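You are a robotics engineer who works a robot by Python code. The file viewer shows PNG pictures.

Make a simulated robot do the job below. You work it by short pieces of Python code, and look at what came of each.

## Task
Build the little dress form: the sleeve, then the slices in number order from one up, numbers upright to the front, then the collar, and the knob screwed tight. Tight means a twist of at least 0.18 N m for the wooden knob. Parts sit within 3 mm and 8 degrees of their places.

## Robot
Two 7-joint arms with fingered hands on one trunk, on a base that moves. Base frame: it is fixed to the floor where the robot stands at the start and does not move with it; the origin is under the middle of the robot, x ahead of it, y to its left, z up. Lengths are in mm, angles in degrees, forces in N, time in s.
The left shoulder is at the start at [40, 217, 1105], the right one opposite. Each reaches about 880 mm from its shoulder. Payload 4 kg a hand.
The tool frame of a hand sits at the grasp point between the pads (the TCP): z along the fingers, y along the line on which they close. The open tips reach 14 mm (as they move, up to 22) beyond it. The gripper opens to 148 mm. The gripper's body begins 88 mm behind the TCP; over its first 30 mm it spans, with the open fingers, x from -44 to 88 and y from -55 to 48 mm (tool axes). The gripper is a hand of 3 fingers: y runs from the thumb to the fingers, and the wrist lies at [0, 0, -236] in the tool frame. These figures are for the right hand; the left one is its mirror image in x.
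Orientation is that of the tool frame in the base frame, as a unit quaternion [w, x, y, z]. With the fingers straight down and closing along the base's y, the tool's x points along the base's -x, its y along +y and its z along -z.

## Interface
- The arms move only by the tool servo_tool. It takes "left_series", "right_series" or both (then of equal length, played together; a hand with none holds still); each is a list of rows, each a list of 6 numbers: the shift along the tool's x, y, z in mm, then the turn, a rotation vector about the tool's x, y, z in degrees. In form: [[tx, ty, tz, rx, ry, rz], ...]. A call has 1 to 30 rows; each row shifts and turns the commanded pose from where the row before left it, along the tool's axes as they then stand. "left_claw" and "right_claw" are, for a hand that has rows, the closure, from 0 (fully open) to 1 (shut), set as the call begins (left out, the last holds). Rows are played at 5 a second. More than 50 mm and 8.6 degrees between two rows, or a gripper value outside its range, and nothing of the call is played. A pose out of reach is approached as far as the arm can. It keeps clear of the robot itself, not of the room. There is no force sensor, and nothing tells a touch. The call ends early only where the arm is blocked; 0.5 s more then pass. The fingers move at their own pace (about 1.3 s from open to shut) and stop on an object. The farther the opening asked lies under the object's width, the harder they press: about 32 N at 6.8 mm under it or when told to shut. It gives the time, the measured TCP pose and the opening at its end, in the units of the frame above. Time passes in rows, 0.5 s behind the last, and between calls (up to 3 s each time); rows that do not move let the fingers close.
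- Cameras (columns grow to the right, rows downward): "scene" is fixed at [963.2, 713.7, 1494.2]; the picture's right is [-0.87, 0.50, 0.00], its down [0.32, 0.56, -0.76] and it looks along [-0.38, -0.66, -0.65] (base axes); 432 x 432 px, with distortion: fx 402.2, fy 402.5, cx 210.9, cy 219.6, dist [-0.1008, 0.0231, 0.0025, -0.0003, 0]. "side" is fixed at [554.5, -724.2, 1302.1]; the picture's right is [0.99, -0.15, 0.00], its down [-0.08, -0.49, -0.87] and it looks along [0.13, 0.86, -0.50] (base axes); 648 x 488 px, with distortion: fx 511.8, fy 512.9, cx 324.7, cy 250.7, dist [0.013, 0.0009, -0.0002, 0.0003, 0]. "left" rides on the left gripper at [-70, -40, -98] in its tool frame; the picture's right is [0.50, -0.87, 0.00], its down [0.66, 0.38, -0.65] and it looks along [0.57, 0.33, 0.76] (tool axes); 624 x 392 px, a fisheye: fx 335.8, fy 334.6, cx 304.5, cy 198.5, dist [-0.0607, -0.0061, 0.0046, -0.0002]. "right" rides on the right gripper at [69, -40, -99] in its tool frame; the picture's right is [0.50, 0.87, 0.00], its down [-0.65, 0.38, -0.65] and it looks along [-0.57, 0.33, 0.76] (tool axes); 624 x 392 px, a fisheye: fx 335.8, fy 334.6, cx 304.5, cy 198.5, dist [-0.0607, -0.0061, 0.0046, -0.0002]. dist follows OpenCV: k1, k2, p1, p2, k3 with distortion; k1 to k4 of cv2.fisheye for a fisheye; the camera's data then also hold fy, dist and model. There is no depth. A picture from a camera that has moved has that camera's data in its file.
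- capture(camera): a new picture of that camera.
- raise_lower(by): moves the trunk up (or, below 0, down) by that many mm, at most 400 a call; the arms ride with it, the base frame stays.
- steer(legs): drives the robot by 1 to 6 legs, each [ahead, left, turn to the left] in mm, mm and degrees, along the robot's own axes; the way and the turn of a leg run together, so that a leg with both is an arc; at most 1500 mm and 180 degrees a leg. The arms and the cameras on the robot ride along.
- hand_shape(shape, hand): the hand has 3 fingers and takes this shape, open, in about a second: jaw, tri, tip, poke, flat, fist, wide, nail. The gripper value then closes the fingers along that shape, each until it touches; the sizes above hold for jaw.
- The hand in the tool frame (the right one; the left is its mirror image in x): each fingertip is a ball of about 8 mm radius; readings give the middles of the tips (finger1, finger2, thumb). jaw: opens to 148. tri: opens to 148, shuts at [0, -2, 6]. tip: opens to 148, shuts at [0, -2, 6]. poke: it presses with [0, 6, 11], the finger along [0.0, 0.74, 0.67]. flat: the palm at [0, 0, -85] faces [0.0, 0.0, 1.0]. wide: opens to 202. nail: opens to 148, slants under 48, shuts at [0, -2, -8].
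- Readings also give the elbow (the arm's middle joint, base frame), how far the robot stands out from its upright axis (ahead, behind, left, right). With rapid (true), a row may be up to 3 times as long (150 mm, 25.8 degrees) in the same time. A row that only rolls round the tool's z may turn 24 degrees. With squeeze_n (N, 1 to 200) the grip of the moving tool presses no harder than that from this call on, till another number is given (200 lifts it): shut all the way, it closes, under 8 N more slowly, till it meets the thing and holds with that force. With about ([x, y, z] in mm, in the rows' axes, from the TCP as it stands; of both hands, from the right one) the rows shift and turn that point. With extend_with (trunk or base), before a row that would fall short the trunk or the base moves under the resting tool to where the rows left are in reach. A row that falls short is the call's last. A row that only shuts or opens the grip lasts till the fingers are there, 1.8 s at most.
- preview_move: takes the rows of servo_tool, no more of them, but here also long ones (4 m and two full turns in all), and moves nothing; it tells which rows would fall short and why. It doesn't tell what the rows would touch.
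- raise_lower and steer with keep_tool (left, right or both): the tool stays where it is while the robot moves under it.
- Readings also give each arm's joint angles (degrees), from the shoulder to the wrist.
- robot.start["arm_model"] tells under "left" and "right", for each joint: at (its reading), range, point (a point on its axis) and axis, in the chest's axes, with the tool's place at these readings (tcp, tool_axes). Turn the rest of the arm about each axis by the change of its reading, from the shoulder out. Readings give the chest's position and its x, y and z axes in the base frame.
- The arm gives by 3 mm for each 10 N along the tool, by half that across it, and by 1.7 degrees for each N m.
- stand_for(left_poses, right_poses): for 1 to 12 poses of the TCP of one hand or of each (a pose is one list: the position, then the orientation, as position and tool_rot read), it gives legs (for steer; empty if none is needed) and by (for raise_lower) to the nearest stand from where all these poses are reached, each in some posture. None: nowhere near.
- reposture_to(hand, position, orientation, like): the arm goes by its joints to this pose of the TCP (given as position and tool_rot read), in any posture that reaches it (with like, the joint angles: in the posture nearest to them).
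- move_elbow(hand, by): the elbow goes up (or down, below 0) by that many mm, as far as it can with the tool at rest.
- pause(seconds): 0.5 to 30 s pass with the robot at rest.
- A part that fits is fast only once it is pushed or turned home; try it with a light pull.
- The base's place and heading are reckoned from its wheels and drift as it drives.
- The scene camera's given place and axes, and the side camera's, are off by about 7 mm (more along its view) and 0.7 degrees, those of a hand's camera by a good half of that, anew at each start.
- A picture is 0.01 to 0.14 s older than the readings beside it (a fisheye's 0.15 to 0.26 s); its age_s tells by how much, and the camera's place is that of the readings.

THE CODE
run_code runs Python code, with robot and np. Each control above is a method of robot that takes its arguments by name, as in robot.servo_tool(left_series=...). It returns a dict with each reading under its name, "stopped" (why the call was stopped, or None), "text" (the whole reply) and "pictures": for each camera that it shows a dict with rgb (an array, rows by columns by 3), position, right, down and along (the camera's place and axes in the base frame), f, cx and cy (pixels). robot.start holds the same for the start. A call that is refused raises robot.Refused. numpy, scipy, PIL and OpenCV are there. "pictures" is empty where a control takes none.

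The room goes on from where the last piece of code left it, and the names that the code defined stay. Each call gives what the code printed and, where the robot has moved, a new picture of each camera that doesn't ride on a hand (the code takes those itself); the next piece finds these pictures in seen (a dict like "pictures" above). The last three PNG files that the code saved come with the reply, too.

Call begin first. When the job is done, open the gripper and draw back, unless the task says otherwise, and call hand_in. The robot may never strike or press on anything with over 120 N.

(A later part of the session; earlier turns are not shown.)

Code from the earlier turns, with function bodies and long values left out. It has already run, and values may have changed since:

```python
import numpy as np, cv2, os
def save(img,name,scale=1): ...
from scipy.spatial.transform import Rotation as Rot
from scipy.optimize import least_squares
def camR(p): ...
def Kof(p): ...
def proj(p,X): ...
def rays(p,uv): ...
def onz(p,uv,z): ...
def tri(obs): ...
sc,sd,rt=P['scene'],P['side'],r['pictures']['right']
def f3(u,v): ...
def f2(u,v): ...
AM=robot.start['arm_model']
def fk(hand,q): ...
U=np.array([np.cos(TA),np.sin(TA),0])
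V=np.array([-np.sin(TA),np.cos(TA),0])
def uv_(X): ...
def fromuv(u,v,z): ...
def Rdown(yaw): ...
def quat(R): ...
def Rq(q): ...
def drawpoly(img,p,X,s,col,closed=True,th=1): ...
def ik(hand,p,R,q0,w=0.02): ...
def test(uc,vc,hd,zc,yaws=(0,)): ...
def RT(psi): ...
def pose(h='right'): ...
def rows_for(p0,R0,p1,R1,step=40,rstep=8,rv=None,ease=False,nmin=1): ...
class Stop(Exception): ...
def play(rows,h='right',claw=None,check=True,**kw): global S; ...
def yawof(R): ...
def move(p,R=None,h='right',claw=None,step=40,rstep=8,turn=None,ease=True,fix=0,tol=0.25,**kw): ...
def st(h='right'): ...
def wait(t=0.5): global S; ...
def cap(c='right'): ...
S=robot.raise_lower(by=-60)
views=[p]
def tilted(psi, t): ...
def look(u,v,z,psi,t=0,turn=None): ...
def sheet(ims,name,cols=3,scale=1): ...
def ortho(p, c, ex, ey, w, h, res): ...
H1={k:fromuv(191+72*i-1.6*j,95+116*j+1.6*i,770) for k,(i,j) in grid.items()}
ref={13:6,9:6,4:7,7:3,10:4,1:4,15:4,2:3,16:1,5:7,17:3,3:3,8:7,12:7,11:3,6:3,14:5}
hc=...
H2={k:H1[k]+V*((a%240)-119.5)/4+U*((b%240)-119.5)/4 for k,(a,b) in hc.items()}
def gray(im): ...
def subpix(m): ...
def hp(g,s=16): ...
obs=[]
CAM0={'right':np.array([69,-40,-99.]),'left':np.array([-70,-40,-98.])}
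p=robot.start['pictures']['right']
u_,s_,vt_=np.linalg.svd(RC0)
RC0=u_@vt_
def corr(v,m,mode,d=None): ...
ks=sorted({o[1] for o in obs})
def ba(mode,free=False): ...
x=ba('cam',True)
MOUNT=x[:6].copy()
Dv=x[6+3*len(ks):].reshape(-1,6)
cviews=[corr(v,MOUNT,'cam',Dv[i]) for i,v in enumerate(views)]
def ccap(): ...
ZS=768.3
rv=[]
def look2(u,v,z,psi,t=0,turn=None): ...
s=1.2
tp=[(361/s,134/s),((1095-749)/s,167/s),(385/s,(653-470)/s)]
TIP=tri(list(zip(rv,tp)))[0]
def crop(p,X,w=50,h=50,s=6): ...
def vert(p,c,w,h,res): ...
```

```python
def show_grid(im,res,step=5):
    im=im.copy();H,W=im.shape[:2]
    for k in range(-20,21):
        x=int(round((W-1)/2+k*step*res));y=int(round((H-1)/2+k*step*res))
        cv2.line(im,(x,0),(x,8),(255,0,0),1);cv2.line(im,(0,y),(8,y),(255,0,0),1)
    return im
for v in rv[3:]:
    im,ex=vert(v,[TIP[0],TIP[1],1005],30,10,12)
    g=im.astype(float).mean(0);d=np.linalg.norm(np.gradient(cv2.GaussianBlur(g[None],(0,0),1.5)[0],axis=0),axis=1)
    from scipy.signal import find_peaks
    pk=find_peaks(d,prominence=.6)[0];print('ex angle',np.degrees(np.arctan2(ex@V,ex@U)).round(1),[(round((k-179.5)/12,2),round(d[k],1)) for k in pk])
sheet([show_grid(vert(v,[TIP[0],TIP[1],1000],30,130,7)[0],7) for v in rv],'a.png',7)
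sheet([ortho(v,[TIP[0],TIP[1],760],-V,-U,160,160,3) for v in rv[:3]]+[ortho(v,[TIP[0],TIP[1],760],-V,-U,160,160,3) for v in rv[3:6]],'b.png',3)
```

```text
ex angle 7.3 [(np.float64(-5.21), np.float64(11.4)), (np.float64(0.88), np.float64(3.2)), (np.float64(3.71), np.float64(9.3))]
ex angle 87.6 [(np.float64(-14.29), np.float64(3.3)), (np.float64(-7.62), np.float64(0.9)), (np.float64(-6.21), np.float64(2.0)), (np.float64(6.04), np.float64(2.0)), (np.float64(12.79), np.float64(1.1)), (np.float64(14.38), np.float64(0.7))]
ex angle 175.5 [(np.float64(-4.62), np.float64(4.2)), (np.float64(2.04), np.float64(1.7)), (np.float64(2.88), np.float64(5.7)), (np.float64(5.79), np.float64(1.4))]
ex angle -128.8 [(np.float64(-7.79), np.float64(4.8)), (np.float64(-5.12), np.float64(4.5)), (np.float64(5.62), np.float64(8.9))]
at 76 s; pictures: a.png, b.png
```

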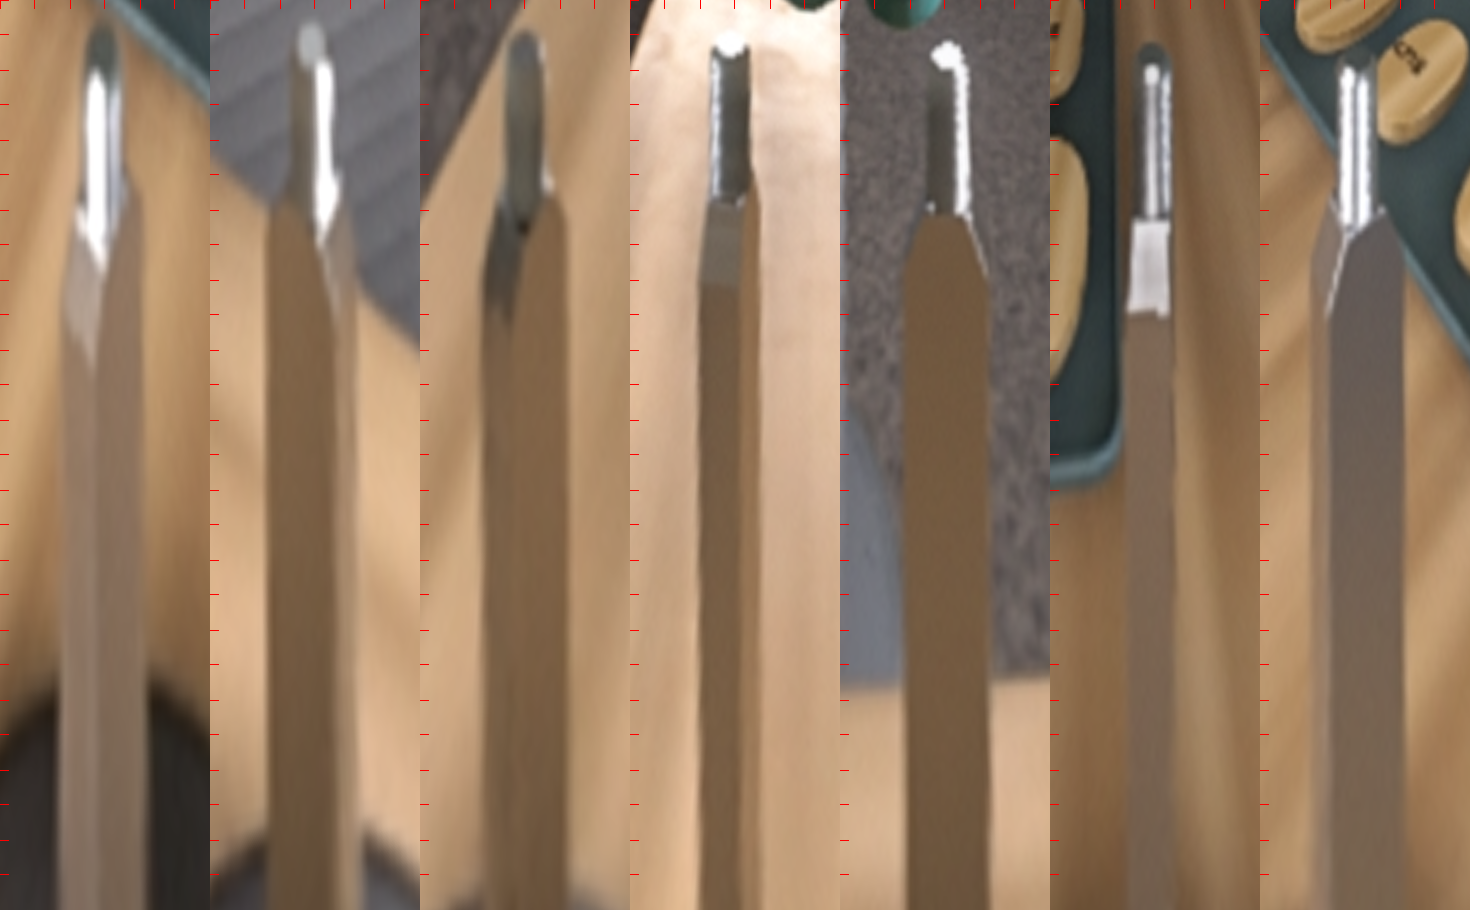

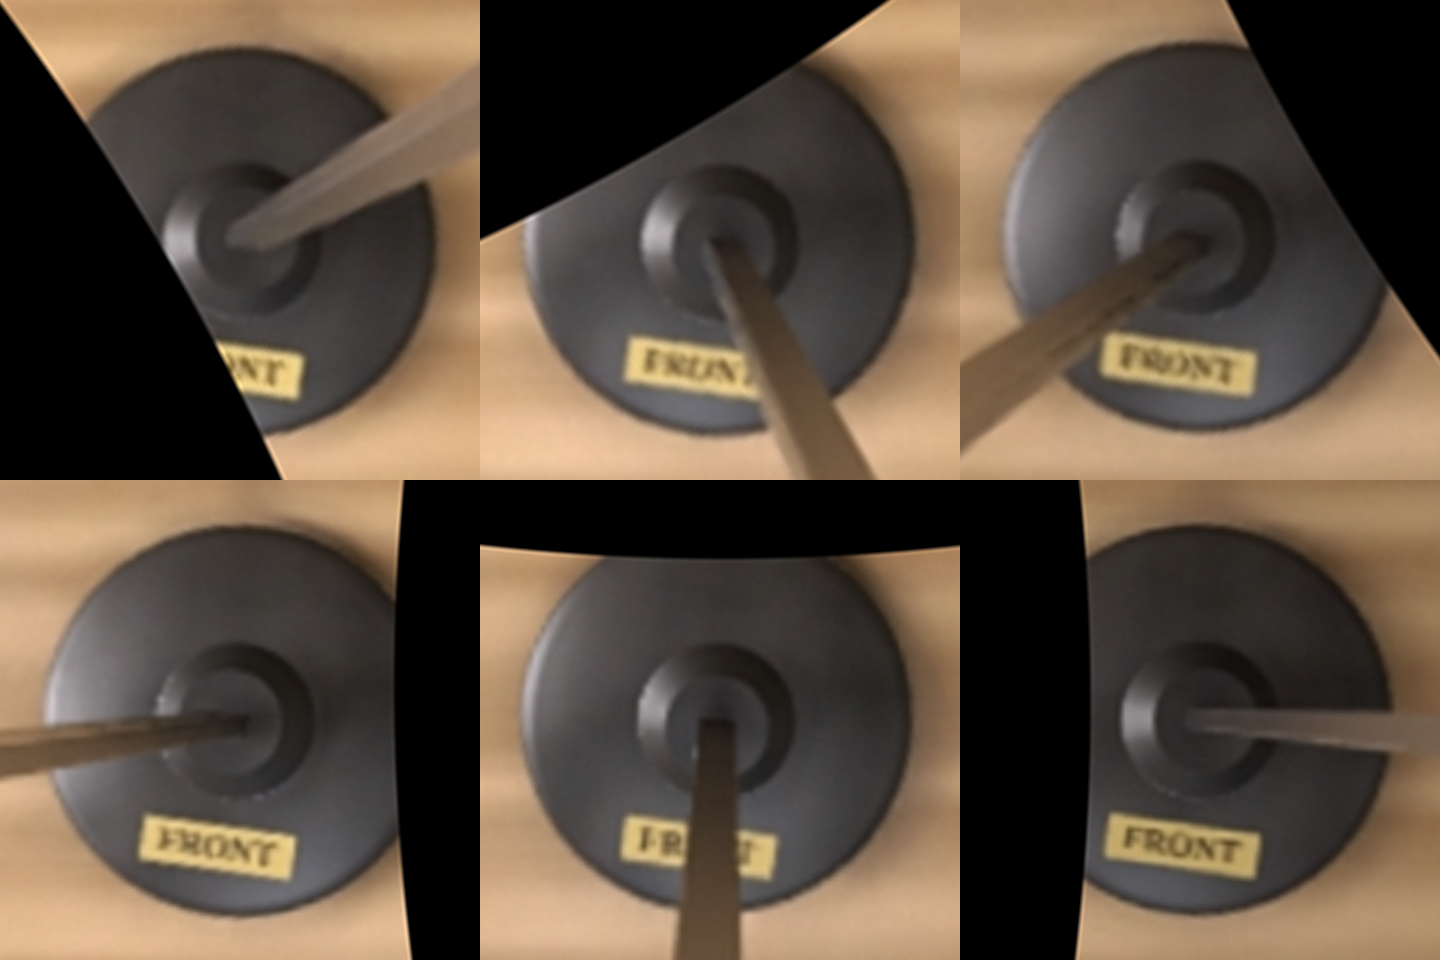

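```python
def fit_rect(im,res,x0,sign=1,ch=None):
    # fit blurred rectangle (cx,cy,w,h,angle) to edges by gradient alignment; units mm from image centre
    g=im if im.ndim==2 else gray(im)
    H,W=g.shape;g=cv2.GaussianBlur(g,(0,0),res*0.25)
    from scipy.ndimage import map_coordinates as mc
    x=np.array(x0,float)
    for it in range(4):
        cx,cy,w,h,a=x;e1=np.array([np.cos(np.radians(a)),np.sin(np.radians(a))]);e2=np.array([-e1[1],e1[0]]);E=[]
        for n,t,off,L,idx in((e2,e1,h/2,w,0),(-e2,e1,h/2,w,1),(e1,e2,w/2,h,2),(-e1,e2,w/2,h,3)):
            for s in np.linspace(-.36,.36,9)*L:
                d=np.linspace(-2,2,41) if it<2 else np.linspace(-1,1,41)
                P_=np.array([cx,cy])+t*s+n*(off+d[:,None])
                val=mc(g,[P_[:,1]*res+(H-1)/2,P_[:,0]*res+(W-1)/2],order=1)
                gr=np.gradient(val)*sign;k=np.argmax(gr);lo,hi=max(0,k-5),min(41,k+6);wt=np.maximum(gr[lo:hi],0)**2
                if wt.sum()>0:E.append((idx,(P_[lo:hi]*wt[:,None]).sum(0)/wt.sum()))
        def f(x):
            e1=np.array([np.cos(np.radians(x[4])),np.sin(np.radians(x[4]))]);e2=np.array([-e1[1],e1[0]]);N=[e2,-e2,e1,-e1];off=[x[3]/2,x[3]/2,x[2]/2,x[2]/2]
            return [(q-x[:2])@N[i]-off[i] for i,q in E]
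        s=least_squares(f,x,loss='cauchy',f_scale=.15);x=s.x
    return x,np.median(abs(s.fun))
for v in (rv[2],rv[3],rv[5]):
  for z in (757,760,763):
    c=np.array([TIP[0],TIP[1],z])-U*42+V*6
    print(z,fit_rect(ortho(v,c,-V,-U,80,40,5),5,[0,0,51,15,7],-1))
# bar edges
E=[(3,[-5.21,0.88,3.71]),(4,[-6.21,None,6.04]),(5,[-4.62,2.04,2.88]),(6,[-7.79,-5.12,5.62])]
def f(x):
    out=[]
    a=np.radians(x[2]);e1=U*np.cos(a)+V*np.sin(a);e2=np.cross([0,0,1],e1)
    for n,(i,e) in enumerate(E):
        v=rv[i];c=np.array([TIP[0],TIP[1],1005]);d=c-v['position'];d[2]=0;D=np.linalg.norm(d);d/=D;ex=np.cross(d,[0,0,1.])
        cs=np.array([x[0]*U+x[1]*V+e1*s1*x[3]/2+e2*s2*x[4]/2 for s1 in(-1,1) for s2 in(-1,1)])
        xs=(cs@ex+x[5+n])*D/(D+cs@d);near=np.argmin(cs@d)
        out+=[xs.min()-e[0],xs.max()-e[2]]+([xs[near]-e[1]] if e[1] is not None and i!=5 else [])+[x[5+n]*.2]
    return out
s=least_squares(f,[0,0,-7,6,12,0,0,0,0]);print(s.x,s.fun)
```

```text
757 (array([-1.6 , -0.04, 51.62, 14.96,  8.39]), np.float64(0.16845444581627422))
760 (array([-1.05, -0.62, 51.15, 14.66,  8.01]), np.float64(0.17110532067504547))
763 (array([-0.45, -1.19, 50.83, 14.65,  7.66]), np.float64(0.16511301271030687))
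757 (array([-2.24,  0.96, 51.34, 14.76,  8.17]), np.float64(0.14336437750258035))
760 (array([-1.43,  0.5 , 50.98, 14.54,  8.49]), np.float64(0.10102561813063637))
763 (array([-0.65,  0.09, 50.51, 14.49,  8.44]), np.float64(0.0930538599675459))
757 (array([ 0.67,  0.27, 51.13, 14.8 ,  8.04]), np.float64(0.1781265153548297))
760 (array([ 0.05, -0.08, 50.69, 14.66,  8.28]), np.float64(0.1740249432709966))
763 (array([-0.5 , -0.47, 50.46, 14.5 ,  8.01]), np.float64(0.1513428914340733))
[-0.06  0.98 -9.12  6.15 11.69 -0.56 -0.89 -0.73 -0.35] [-0.1   0.16 -0.02 -0.11 -0.02  0.05 -0.18  0.11 -0.1  -0.15  0.02 -0.07  0.06 -0.07]
at 76 s; pictures: none, as the robot has not moved
```

```python
ROD=np.array([721.5,373.4,1057.5]);RYAW=-8.3
p0,R0=pose();move([p0[0],p0[1],1110],RT(290))
move(fromuv(330,430,1080),RT(120),turn=-1);st()
move(fromuv(400,400,920),RT(90));st()
ims=[]
for c in (0.3,0.5,0.65,0.8,0.9,1.0):
    play([[0]*6]*4,claw=c);print(c,S['right_finger_gap'],S['right_fingertips'])
    if c in(0.5,0.8):
        ims.append(cv2.resize(cap('side')['rgb'][60:290,330:560],(392,392),interpolation=cv2.INTER_CUBIC));ims.append(cap()['rgb'][:,110:502])
play([[0]*6]*4,claw=0)
sheet(ims,'a.png',2,1.5)
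```

```text
right t 84.3 p [ 817.3   85.8 1082.7] uv [331. 432.] yaw 120.1 tilt 0.16 gap 148.2 q [119.4, 60.1, -101.6, 91.9, -122.3, 130.0, 0.4] chest z 1151.8
right t 86.4 p [870.   29.3 920.2] uv [401. 399.] yaw 89.8 tilt 0.26 gap 148.2 q [94.4, 65.0, -95.5, 84.3, -122.7, 107.6, 30.2] chest z 1151.9
0.3 103.2 [[52.1, 29.6, 5.9], [-52.6, 29.3, 5.8], [0.3, -59.0, 5.7]]
0.5 73.7 [[38.7, 21.7, 5.2], [-38.6, 21.9, 5.6], [-0.3, -43.9, 7.1]]
0.65 50.1 [[29.1, 17.1, 5.5], [-28.9, 17.4, 5.7], [-0.8, -34.8, 5.7]]
0.8 28.3 [[19.3, 10.8, 6.4], [-19.2, 10.2, 5.8], [-0.6, -22.2, 6.0]]
0.9 14.1 [[13.1, 7.1, 5.0], [-13.3, 6.7, 6.3], [0.2, -15.1, 5.5]]
1.0 0.0 [[4.9, 2.7, 6.2], [-4.3, 3.2, 5.5], [0.2, -5.0, 5.1]]
at 98 s; pictures: scene, side, a.png
```

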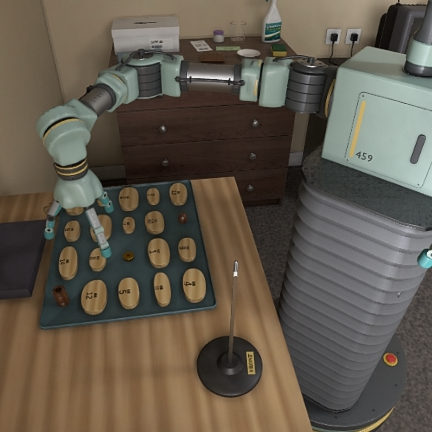

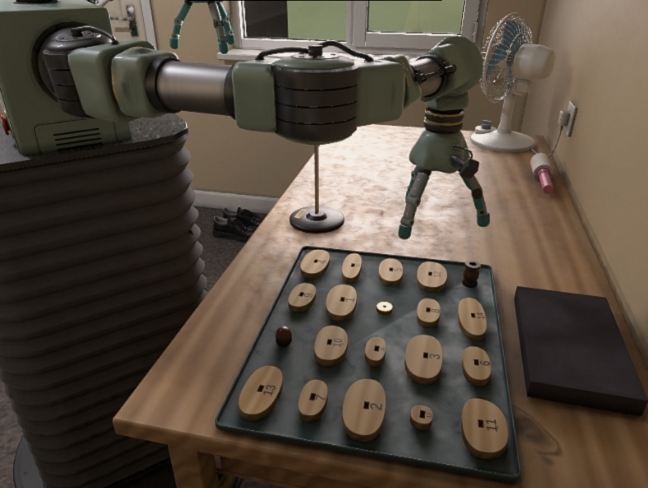

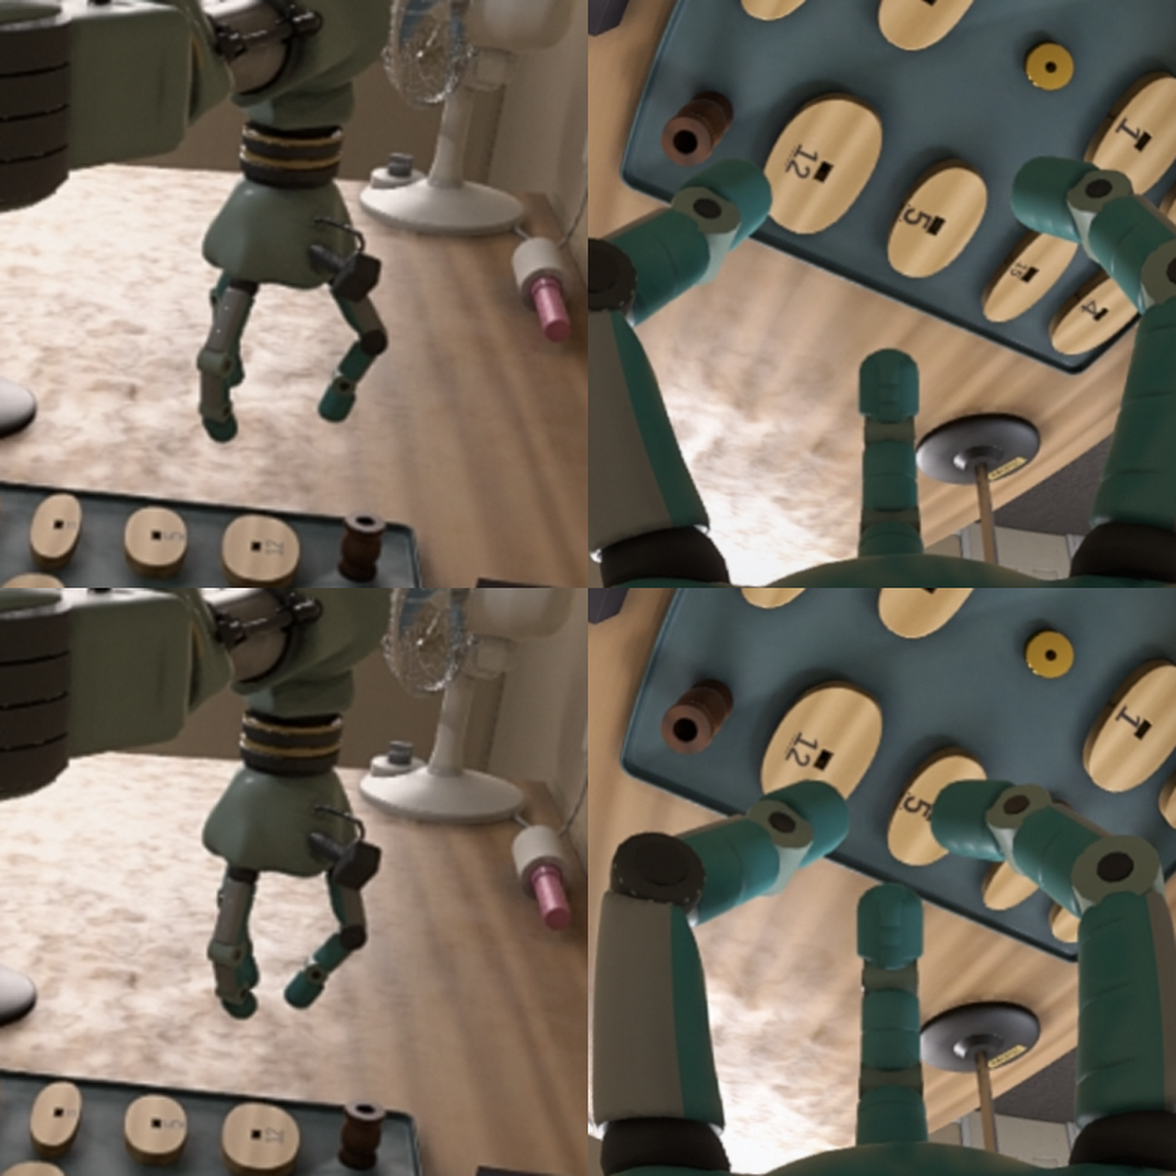

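```python
sv=[]
sv.append(look2(470,430,860,90))
sv.append(look2(470,430,860,0))
sv.append(look2(470,440,860,180,turn=1))
sv.append(look2(470,440,860,265))
def woodmask(im):
    f=im.astype(float);return ((f[...,0]-f[...,2]>18)&(f[...,0]>f[...,1]+5))
res=2;CEN=fromuv(335,265,ZS)
acc=np.zeros((420*res,540*res));cnt=acc.copy()
def fingermask(v):
    m=np.zeros((392,624),np.uint8)
    for poly in([[(70,392),(70,170),(88,70),(155,65),(145,200),(205,392)],[(425,392),(485,190),(465,70),(535,70),(560,190),(540,392)],[(288,268),(334,268),(336,392),(286,392)],[(200,365),(430,365),(430,392),(200,392)]]):
        cv2.fillPoly(m,[np.array(poly,np.int32)],255)
    m[v['rgb'].sum(2)<12]=255
    return m
for v in cviews+sv:
    o=ortho(v,CEN,V,U,540,420,res);w=dict(v);w['rgb']=255-fingermask(v);ok=ortho(w,CEN,V,U,540,420,res)>250
    acc+=woodmask(o)*ok;cnt+=ok
fr=acc/np.maximum(cnt,1)
save((fr*255).astype(np.uint8),'a.png')
sheet([crop(v,fromuv(487,447,780),70,70,3) for v in sv],'b.png',4)
```

```text
right t 100.4 p [944.1  34.1 859.3] uv [468. 431.] yaw 90.1 tilt 0.26 gap 147.5 q [86.3, 52.1, -94.5, 55.6, -118.0, 99.1, 18.4] chest z 1151.8
right t 104.5 p [947.   31.2 860.2] uv [472. 429.] yaw -0.1 tilt 0.26 gap 147.5 q [82.2, 51.8, -85.5, 54.4, -125.4, 103.7, 105.5] chest z 1151.8
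right t 111.0 p [950.3  43.8 859. ] uv [470. 442.] yaw -180.0 tilt 0.51 gap 147.5 q [89.8, 50.6, -102.2, 55.1, -112.1, 95.0, -69.4] chest z 1151.8
right t 115.0 p [949.4  40.9 861.9] uv [470. 439.] yaw -94.9 tilt 0.34 gap 147.5 q [92.3, 50.2, -107.8, 54.2, -106.8, 92.9, -155.0] chest z 1151.8
at 115 s; pictures: scene, side, a.png, b.png
```

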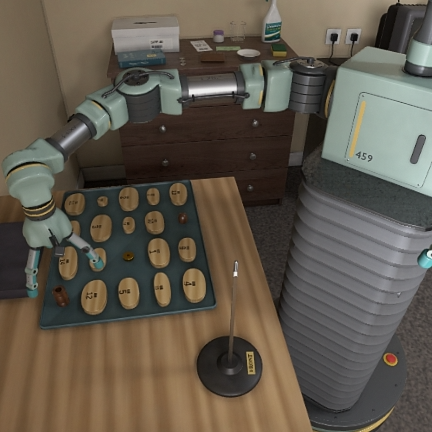

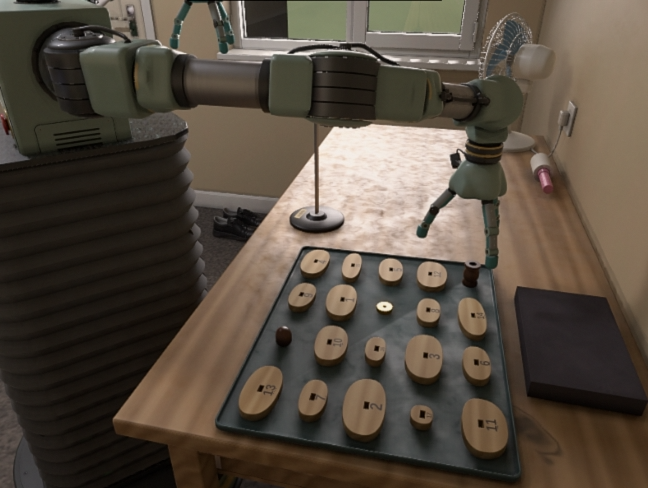

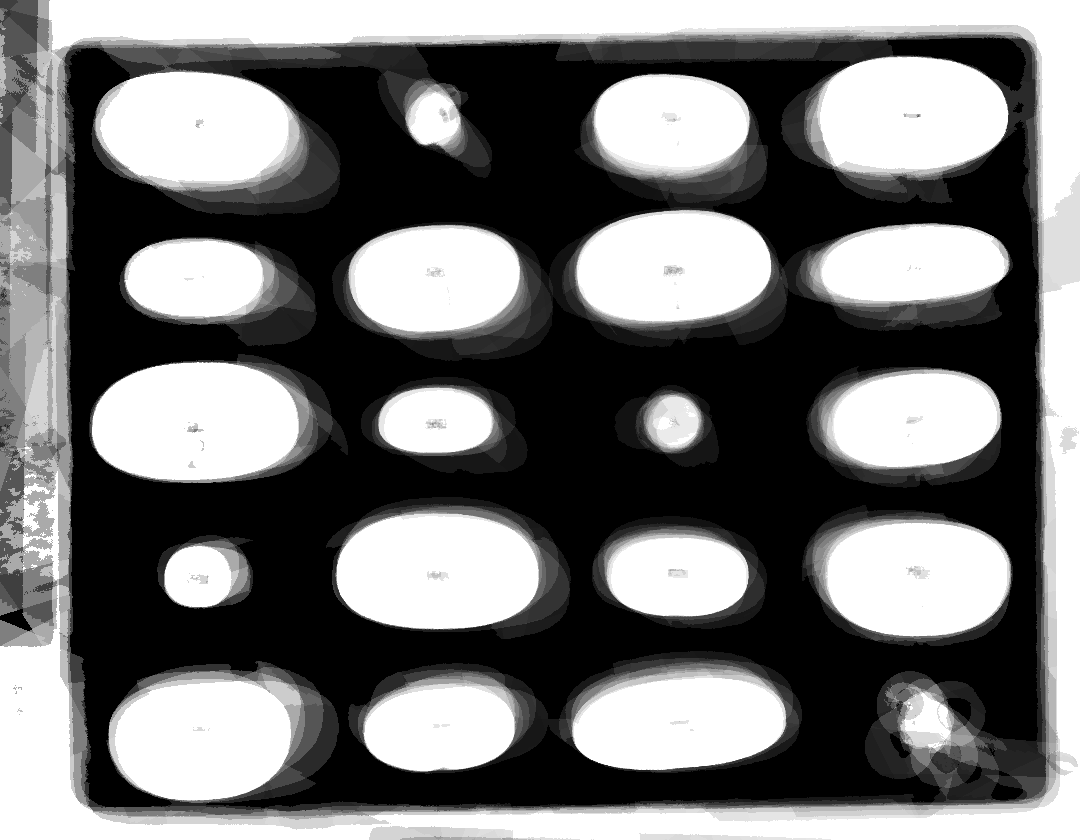

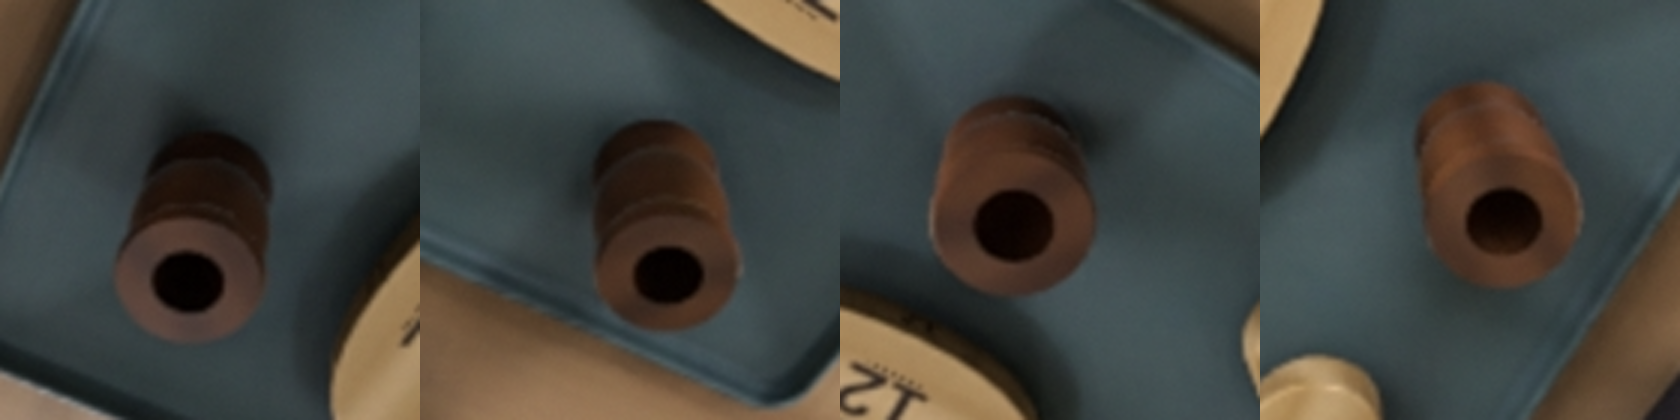

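```python
def uncrop(p,X,w,h,s,a,b):
    c=np.round(proj(p,X)[0]);return ((a+.5)/s-.5+c[0]-w,(b+.5)/s-.5+c[1]-h)
pts=[(188,282),(668-420,275),(1014-840,225),(1503-1260,221)]
SLV,e=tri([(v,uncrop(v,fromuv(487,447,780),70,70,3,*q)) for v,q in zip(sv,pts)]);print(SLV,uv_(SLV),e)
sheet([show_grid(ortho(v,SLV,V,U,40,40,8),8) for v in sv],'a.png',4)
# lower camera views for profile
sv.append(look2(400,395,815,25))
v=sv[-1];save(v['rgb'],'c.png',2)
sheet([show_grid(vert(v,SLV-[0,0,25],50,90,6)[0],6) for v in (sv[-1],cviews[2],cviews[7])],'b.png',3)
```

```text
[970.78  49.41 798.83] [487. 455.] [array([-1.3,  0.5]), array([-0.3, -0.2]), array([0.5, 0.1]), array([-1.2, -0.5])]
right t 117.4 p [933.5  36.7 851.5] uv [457. 429.] yaw -71.5 tilt 0.32 gap 147.5 q [100.5, 50.1, -128.8, 61.2, -90.6, 78.8, -171.2] chest z 1160.5
at 117 s; pictures: scene, side, a.png, c.png, b.png
```

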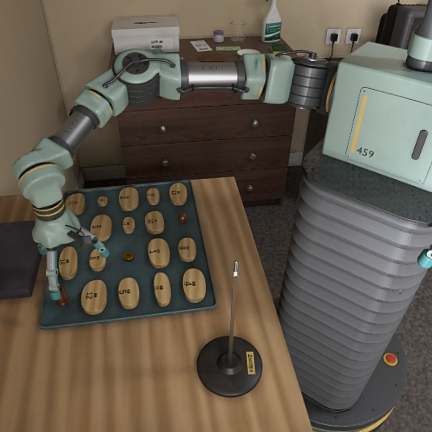

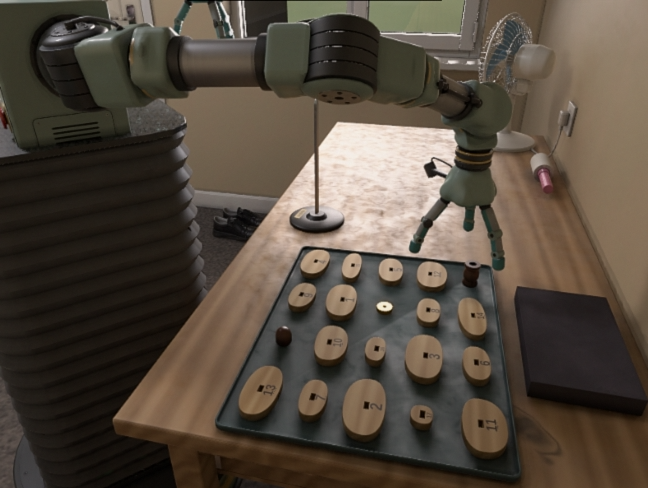

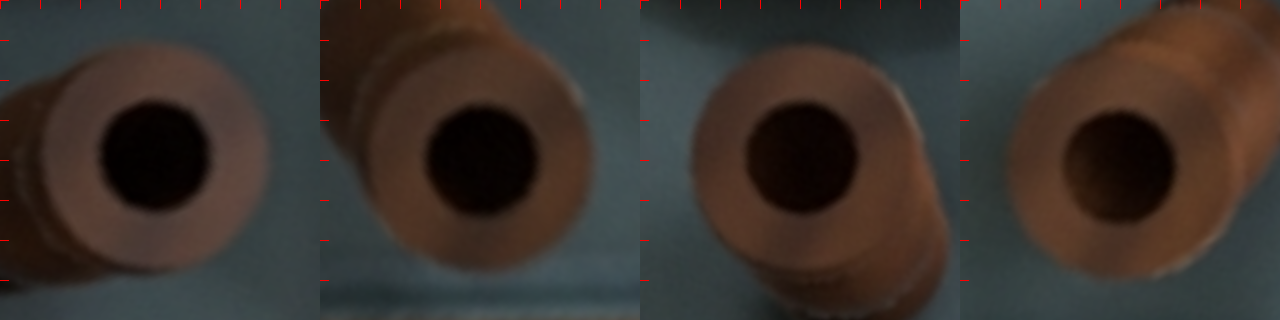

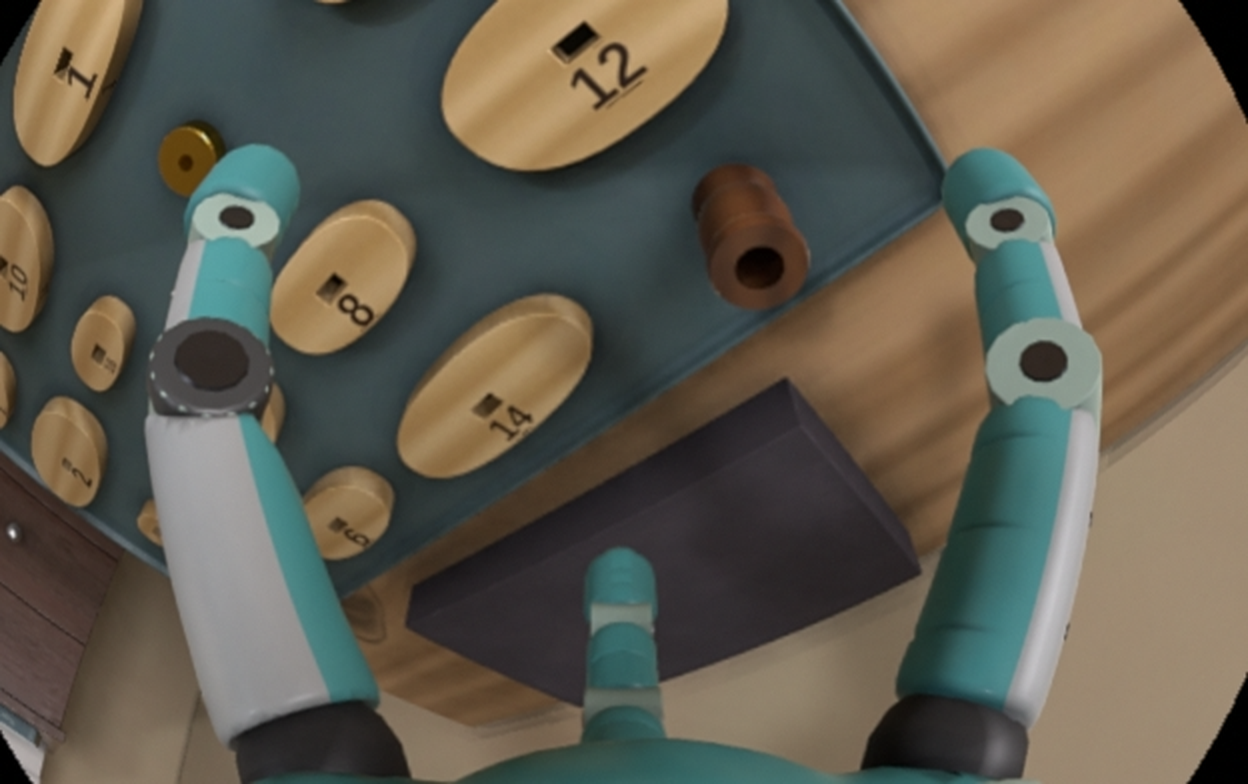

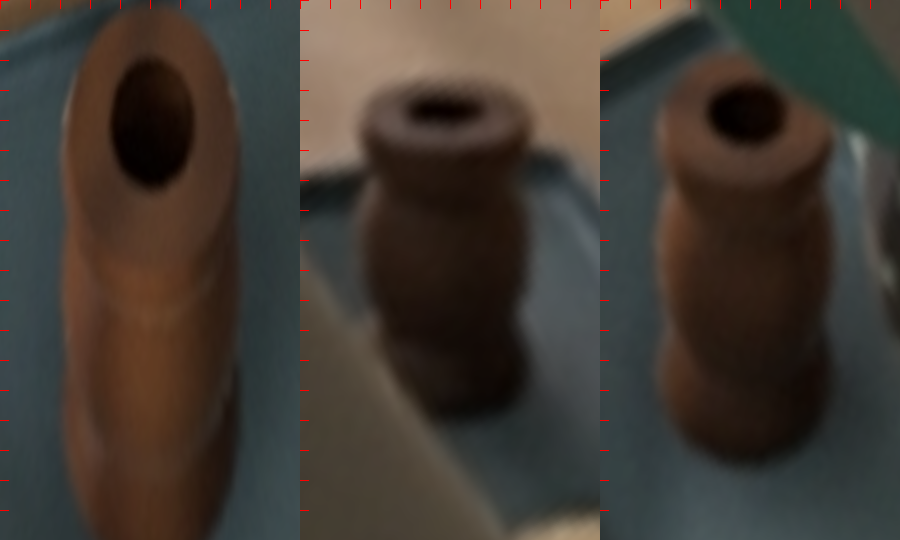

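```python
print(S['text'][:300])
def move(p,R=None,h='right',claw=None,step=40,rstep=8,ease=True,fix=0,tol=0.25,chk=6,**kw):
    p=np.array(p,float);p0,R0=pose(h)
    if R is None:R=R0
    rv=Rot.from_matrix(R@R0.T).as_rotvec();a=np.linalg.norm(rv)
    if h=='right' and a>0.3 and abs(rv[2])/a>0.8:
        q7=S['right_joint angles'][6];sh=np.array([353,82.]) # shoulder xy
        az=lambda x:np.degrees(np.arctan2(x[1]-sh[1],x[0]-sh[0]))
        base=q7+0.75*(az(p)-az(p0));alt=rv/a*(a-2*np.pi)
        if abs(base-np.degrees(alt[2]))<abs(base-np.degrees(rv[2])):rv=alt
    play(rows_for(p0,R0,p,R,step,rstep,rv,ease),h,claw,**kw)
    p0,R0=pose(h);ea=np.degrees(Rot.from_matrix(R@R0.T).magnitude())
    if chk and (np.linalg.norm(p0-p)>chk or ea>4):
        st(h);raise Stop('fell short %.1f mm %.1f deg: %s'%(np.linalg.norm(p0-p),ea,S['text'][:200]))
    for i in range(fix):
        p0,R0=pose(h)
        if np.linalg.norm(p0-p)<tol and np.degrees(Rot.from_matrix(R@R0.T).magnitude())<0.25:break
        play(rows_for(p0,R0,p,R)+[[0]*6],h)
print(S['chest position'],S['chest axes'],np.array(S['chest position'])+np.array(S['chest axes']).T@[35,-217,0])
try: move(fromuv(440,420,900),RT(200));st()
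except Stop as e:print(e)
def RL(az,tilt):
    # left tool: z horizontal along azimuth az (from U toward V), pitched down by tilt, y up
    a=np.radians(az);t=np.radians(tilt);d=U*np.cos(a)+V*np.sin(a);Z=np.array([0,0,1.])
    z=d*np.cos(t)-Z*np.sin(t);y=Z*np.cos(t)+d*np.sin(t);return np.c_[np.cross(y,z),y,z]
def tochest(p,R):
    A=np.array(S['chest axes']);return A@(np.array(p)-S['chest position']),A@R
rng=np.random.default_rng(0)
for az in(-8,-40):
  for z,t in((960,0),(960,15),(870,25),(780,38)):
    p,R=tochest([ROD[0],ROD[1],z]-U*20,RL(az,t));sol=[]
    for k in range(6):
        rg=np.array(AM['left']['range']);q,e=ik('left',p,R,rg[:,0]+(rg[:,1]-rg[:,0])*rng.uniform(.15,.85,7))
        if e<.5 and not any(np.abs(q-s).max()<15 for s in sol):sol.append(q)
    print(az,z,t,[np.round(q).astype(int).tolist() for q in sol])
```

```text
t: 117.4
left_position: [499.9, 622.0, 1118.5]
left_tool_rot: [-0.001, -0.206, 0.979, 0.0]
left_finger_gap: 147.8
left_shape: jaw
left_fingertips: [[-70.5, 40.8, 5.6], [71.3, 40.9, 6.3], [-0.1, -81.8, 5.7]]
left_joint angles: [113.8, 47.1, -82.9, 115.4, -112.3, 131.7, -65.3]
left_elbow: [300.4, 806.
[228.8, 265.6, 1160.5] [[0.916, 0.4011, -0.0044], [-0.4012, 0.916, 0.0007], [0.0043, 0.0011, 1.0]] [ 347.92   80.87 1160.19]
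right t 120.9 p [912.9  33.6 901.8] uv [439. 419.] yaw -160.0 tilt 0.11 gap 147.5 q [106.5, 55.1, -124.6, 69.7, -99.2, 88.0, -81.0] chest z 1158.2
-8 960 0 [[25, 20, -48, 120, 28, -34, 24], [34, 26, -61, 120, 7, -31, 50], [10, -1, -22, 120, -150, 56, 135]]
-8 960 15 [[34, 20, -49, 125, 42, -62, 35], [70, 31, -95, 125, 10, -51, 90]]
-8 870 25 [[38, 24, -62, 118, 38, -57, 41], [16, 3, -29, 118, 52, -79, 8]]
-8 780 38 [[66, 23, -105, 107, 25, -47, 79], [42, 22, -73, 107, 40, -59, 44], [30, 17, -56, 107, 46, -67, 29]]
-40 960 0 [[56, 32, -76, 97, -33, 27, 80], [45, 28, -59, 97, -62, 36, 98], [29, 12, -28, 97, -101, 67, 104]]
-40 960 15 [[50, 28, -57, 103, -95, 47, 128], [90, 30, -117, 103, -137, -17, -135], [43, 23, -46, 103, 107, -59, -23], [53, 29, -61, 103, 111, -43, -29], [34, 9, -25, 103, 104, -85, -16]]
-40 870 25 [[57, 29, -76, 97, 108, -37, -32], [88, 24, -124, 97, -138, -14, -137], [45, 24, -57, 97, 102, -55, -26]]
-40 780 38 [[78, 21, -117, 89, -60, 13, 125], [23, -21, 6, 89, 164, 129, 59], [60, 24, -88, 89, 100, -38, -26], [87, 14, -134, 89, -135, -10, -139], [58, 24, -84, 89, -102, 41, 134]]
at 121 s; pictures: scene, side
```

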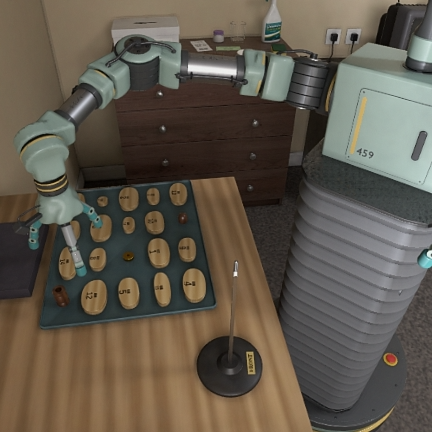

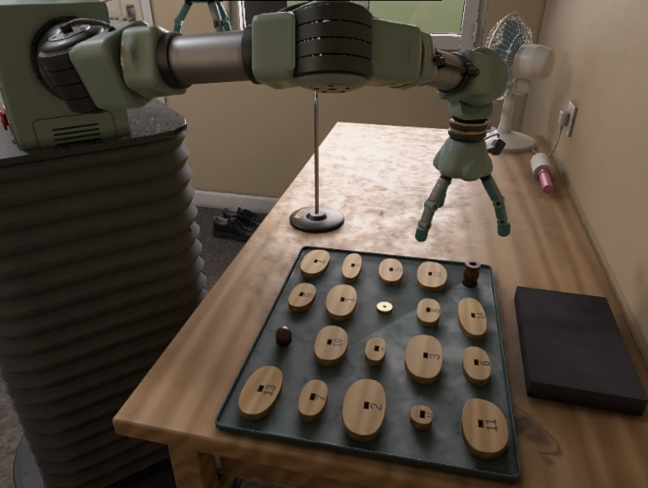

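```python
S=robot.hand_shape(shape='poke',hand='left');print(S['left_fingertips'],S['left_finger_gap'])
pt=fromuv(-50,900,1080);Rt=RL(-20,10)
p_,R_=tochest(pt,Rt);q,e=ik('left',p_,R_,np.array([34,20,-49,125,42,-62,35.]));print(q,e)
S=robot.reposture_to(hand='left',position=[float(x) for x in pt],orientation=quat(Rt),like=[float(x) for x in q]);print(S['stopped']);st('left')
move(fromuv(20,720,980),RL(-20,10),h='left');st('left')
move(fromuv(250,470,1000),RT(130));wait()
save(cap('left')['rgb'],'left.png',1.5);save(cap()['rgb'],'right.png',1.5)
```

```text
[[-15.2, 8.1, -30.2], [15.0, 9.2, -30.8], [-0.5, 2.8, 5.9]] 0.2
[ 37.19  49.67 -15.5  104.59 129.68 -67.04 -22.02] 0.0033651905300860216
None
left t 129.9 p [ 637.1  662.2 1080. ] uv [-49. 901.] yaw -108.7 tilt 79.76 gap 0.2 q [55.1, 65.4, -50.0, 105.6, 146.7, -43.4, -45.3] chest z 1160.1
left t 132.3 p [634.8 467.5 981.4] uv [ 20. 719.] yaw -110.0 tilt 80.12 gap 0.2 q [47.0, 50.8, -62.6, 128.3, 60.3, -22.4, 15.7] chest z 1150.9
at 136 s; pictures: scene, side, left.png, right.png
```

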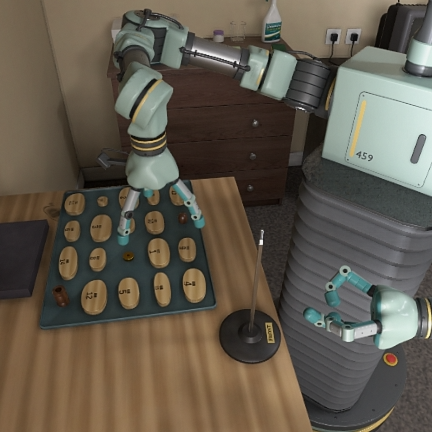

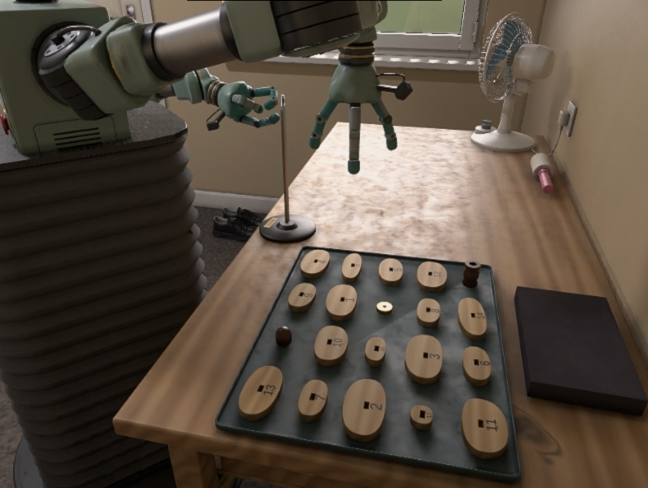

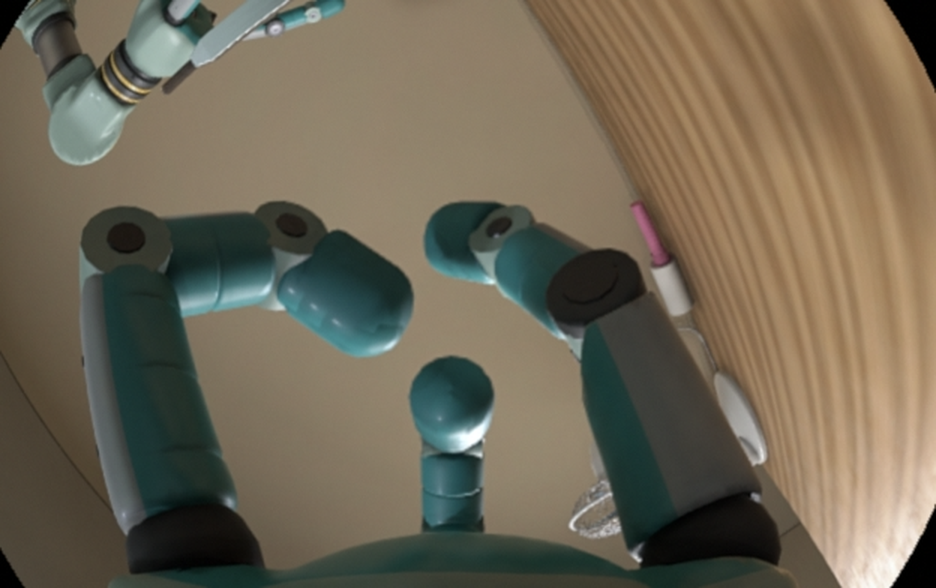

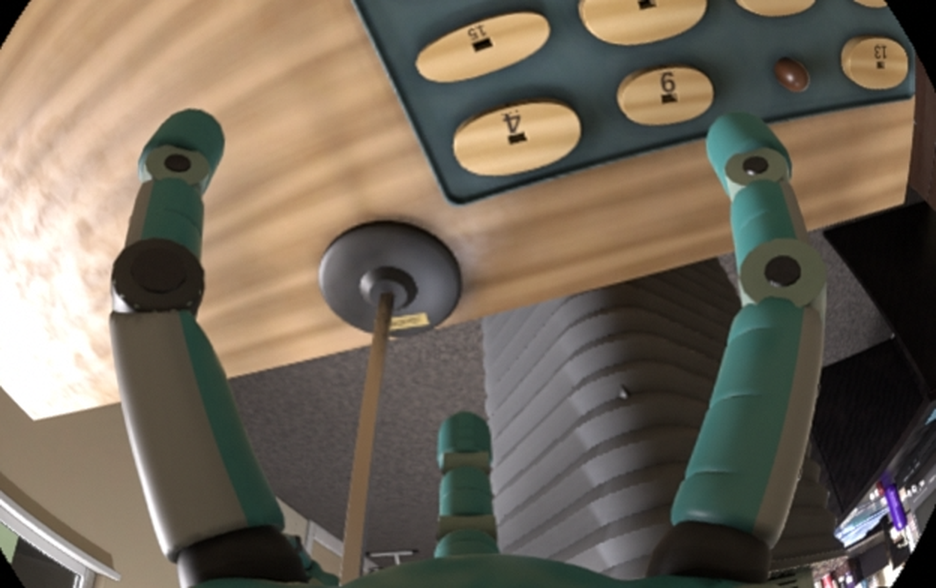

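```python
pr=ccap();pl=cap('left');ps=cap('scene');pd=cap('side')
print(S['robot x, y, heading'])
s=1.5
print('hub',uv_(onz(pr,(388/s,291/s),768)[0]))
print('scene old/new',uv_(onz(sc,(230,364),765)[0]),uv_(onz(sc,(250,334),765)[0]))
print('side old/new',uv_(onz(sd,(317,214),768)[0]),uv_(onz(sd,(287,223),768)[0]))
c=onz(pr,(388/s,291/s),768)[0]
save(ortho(pr,[c[0],c[1],762.5],-V,-U,220,220,3),'a.png')
d=np.abs(pd['rgb'].astype(int)-sd['rgb']).max(2).astype(np.uint8);d2=np.abs(ps['rgb'].astype(int)-sc['rgb']).max(2).astype(np.uint8)
o=np.zeros((488,1080,3),np.uint8);o[:,:648]=np.clip(d[...,None]*3.,0,255);o[:432,648:]=np.clip(d2[...,None]*3.,0,255);save(o,'b.png')
```

```text
[225.2, 261.8, 23.7]
hub [ 81. 599.]
scene old/new [139. 661.] [ 85. 599.]
side old/new [122. 658.] [ 66. 596.]
at 136 s; pictures: a.png, b.png
```

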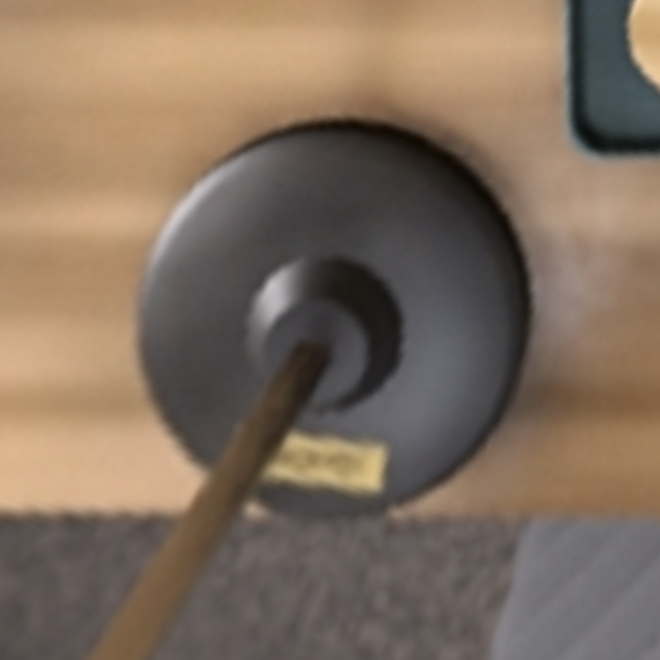

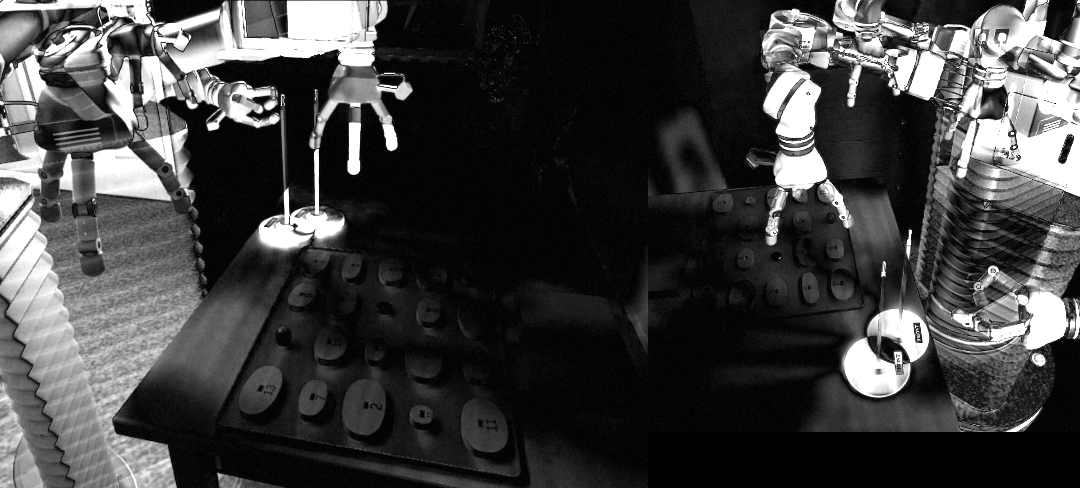

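```python
ROD0=ROD.copy()
move(fromuv(-20,810,960),RL(-20,10),h='left')
move(fromuv(250,470,1110),RT(130))
rv2=[look2(84,600,1100,130)]
rv2.append(look2(84,600,1100,240))
g=fromuv(84,600,1057.5)
sheet([crop(v,g,50,60,5) for v in rv2],'a.png',2)
```

```text
right t 143.4 p [ 650.6  333.2 1099.7] uv [ 85. 600.] yaw 129.7 tilt 0.11 gap 147.6 q [124.1, 29.7, -100.8, 108.5, -93.9, 106.0, 47.5] chest z 1152.0
right t 147.9 p [ 651.2  332.8 1097.2] uv [ 85. 600.] yaw -119.9 tilt 0.23 gap 147.6 q [124.9, 29.5, -102.1, 108.7, -92.9, 104.8, -62.9] chest z 1152.0
at 148 s; pictures: scene, side, a.png
```

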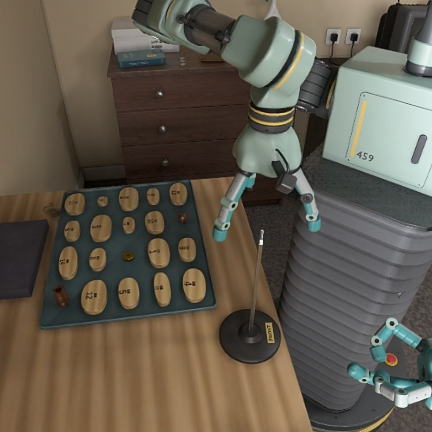

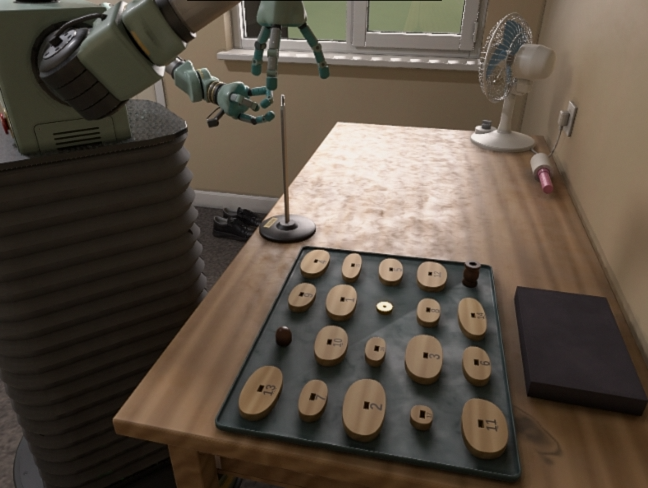

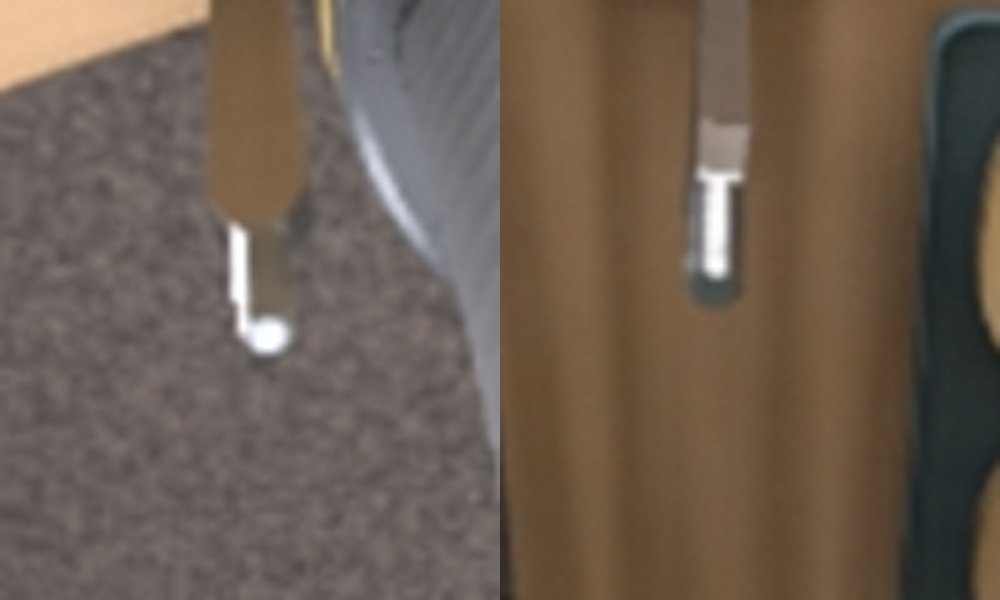

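```python
T1,e=tri([(v,uncrop(v,g,50,60,5,*q)) for v,q in zip(rv2,[(268,335),(214,290)])]);print(T1,uv_(T1),e,np.linalg.norm(T1[:2]-ROD0[:2]))
ROD1=np.r_[T1[:2],1057.5]
def label(v,rod,yaw):
    a=np.radians(yaw);f=U*np.cos(a)+V*np.sin(a)
    c=np.array([rod[0],rod[1],762.5])-f*42.5
    x,e=fit_rect(ortho(v,c,-V,-U,80,40,5),5,[0,0,50.6,14.5,-yaw],-1)
    return c-V*x[0]-U*x[1],-x[4],x[2:4],e
move([ROD1[0],ROD1[1],1016],RT(264),claw=0.55,fix=1);wait()
v=ccap();save(v['rgb'],'right.png',1.5)
save(ortho(v,[ROD1[0],ROD1[1],762.5],-V,-U,160,160,3),'a.png');print(label(v,ROD1,-5));st()
```

```text
[ 646.08  335.39 1056.73] [ 80. 600.] [array([-1.1, -0.9]), array([-1.1,  1. ])] 84.45777963747953
(array([608.32, 356.04, 762.5 ]), np.float64(-8.032876813309427), array([50.56, 14.48]), np.float64(0.12306534405395197))
right t 150.8 p [ 645.6  336.2 1017.1] uv [ 79. 601.] yaw -96.2 tilt 0.16 gap 66.5 q [117.0, 29.6, -105.3, 115.7, -97.9, 94.4, -75.9] chest z 1151.7
at 151 s; pictures: scene, side, right.png, a.png
```

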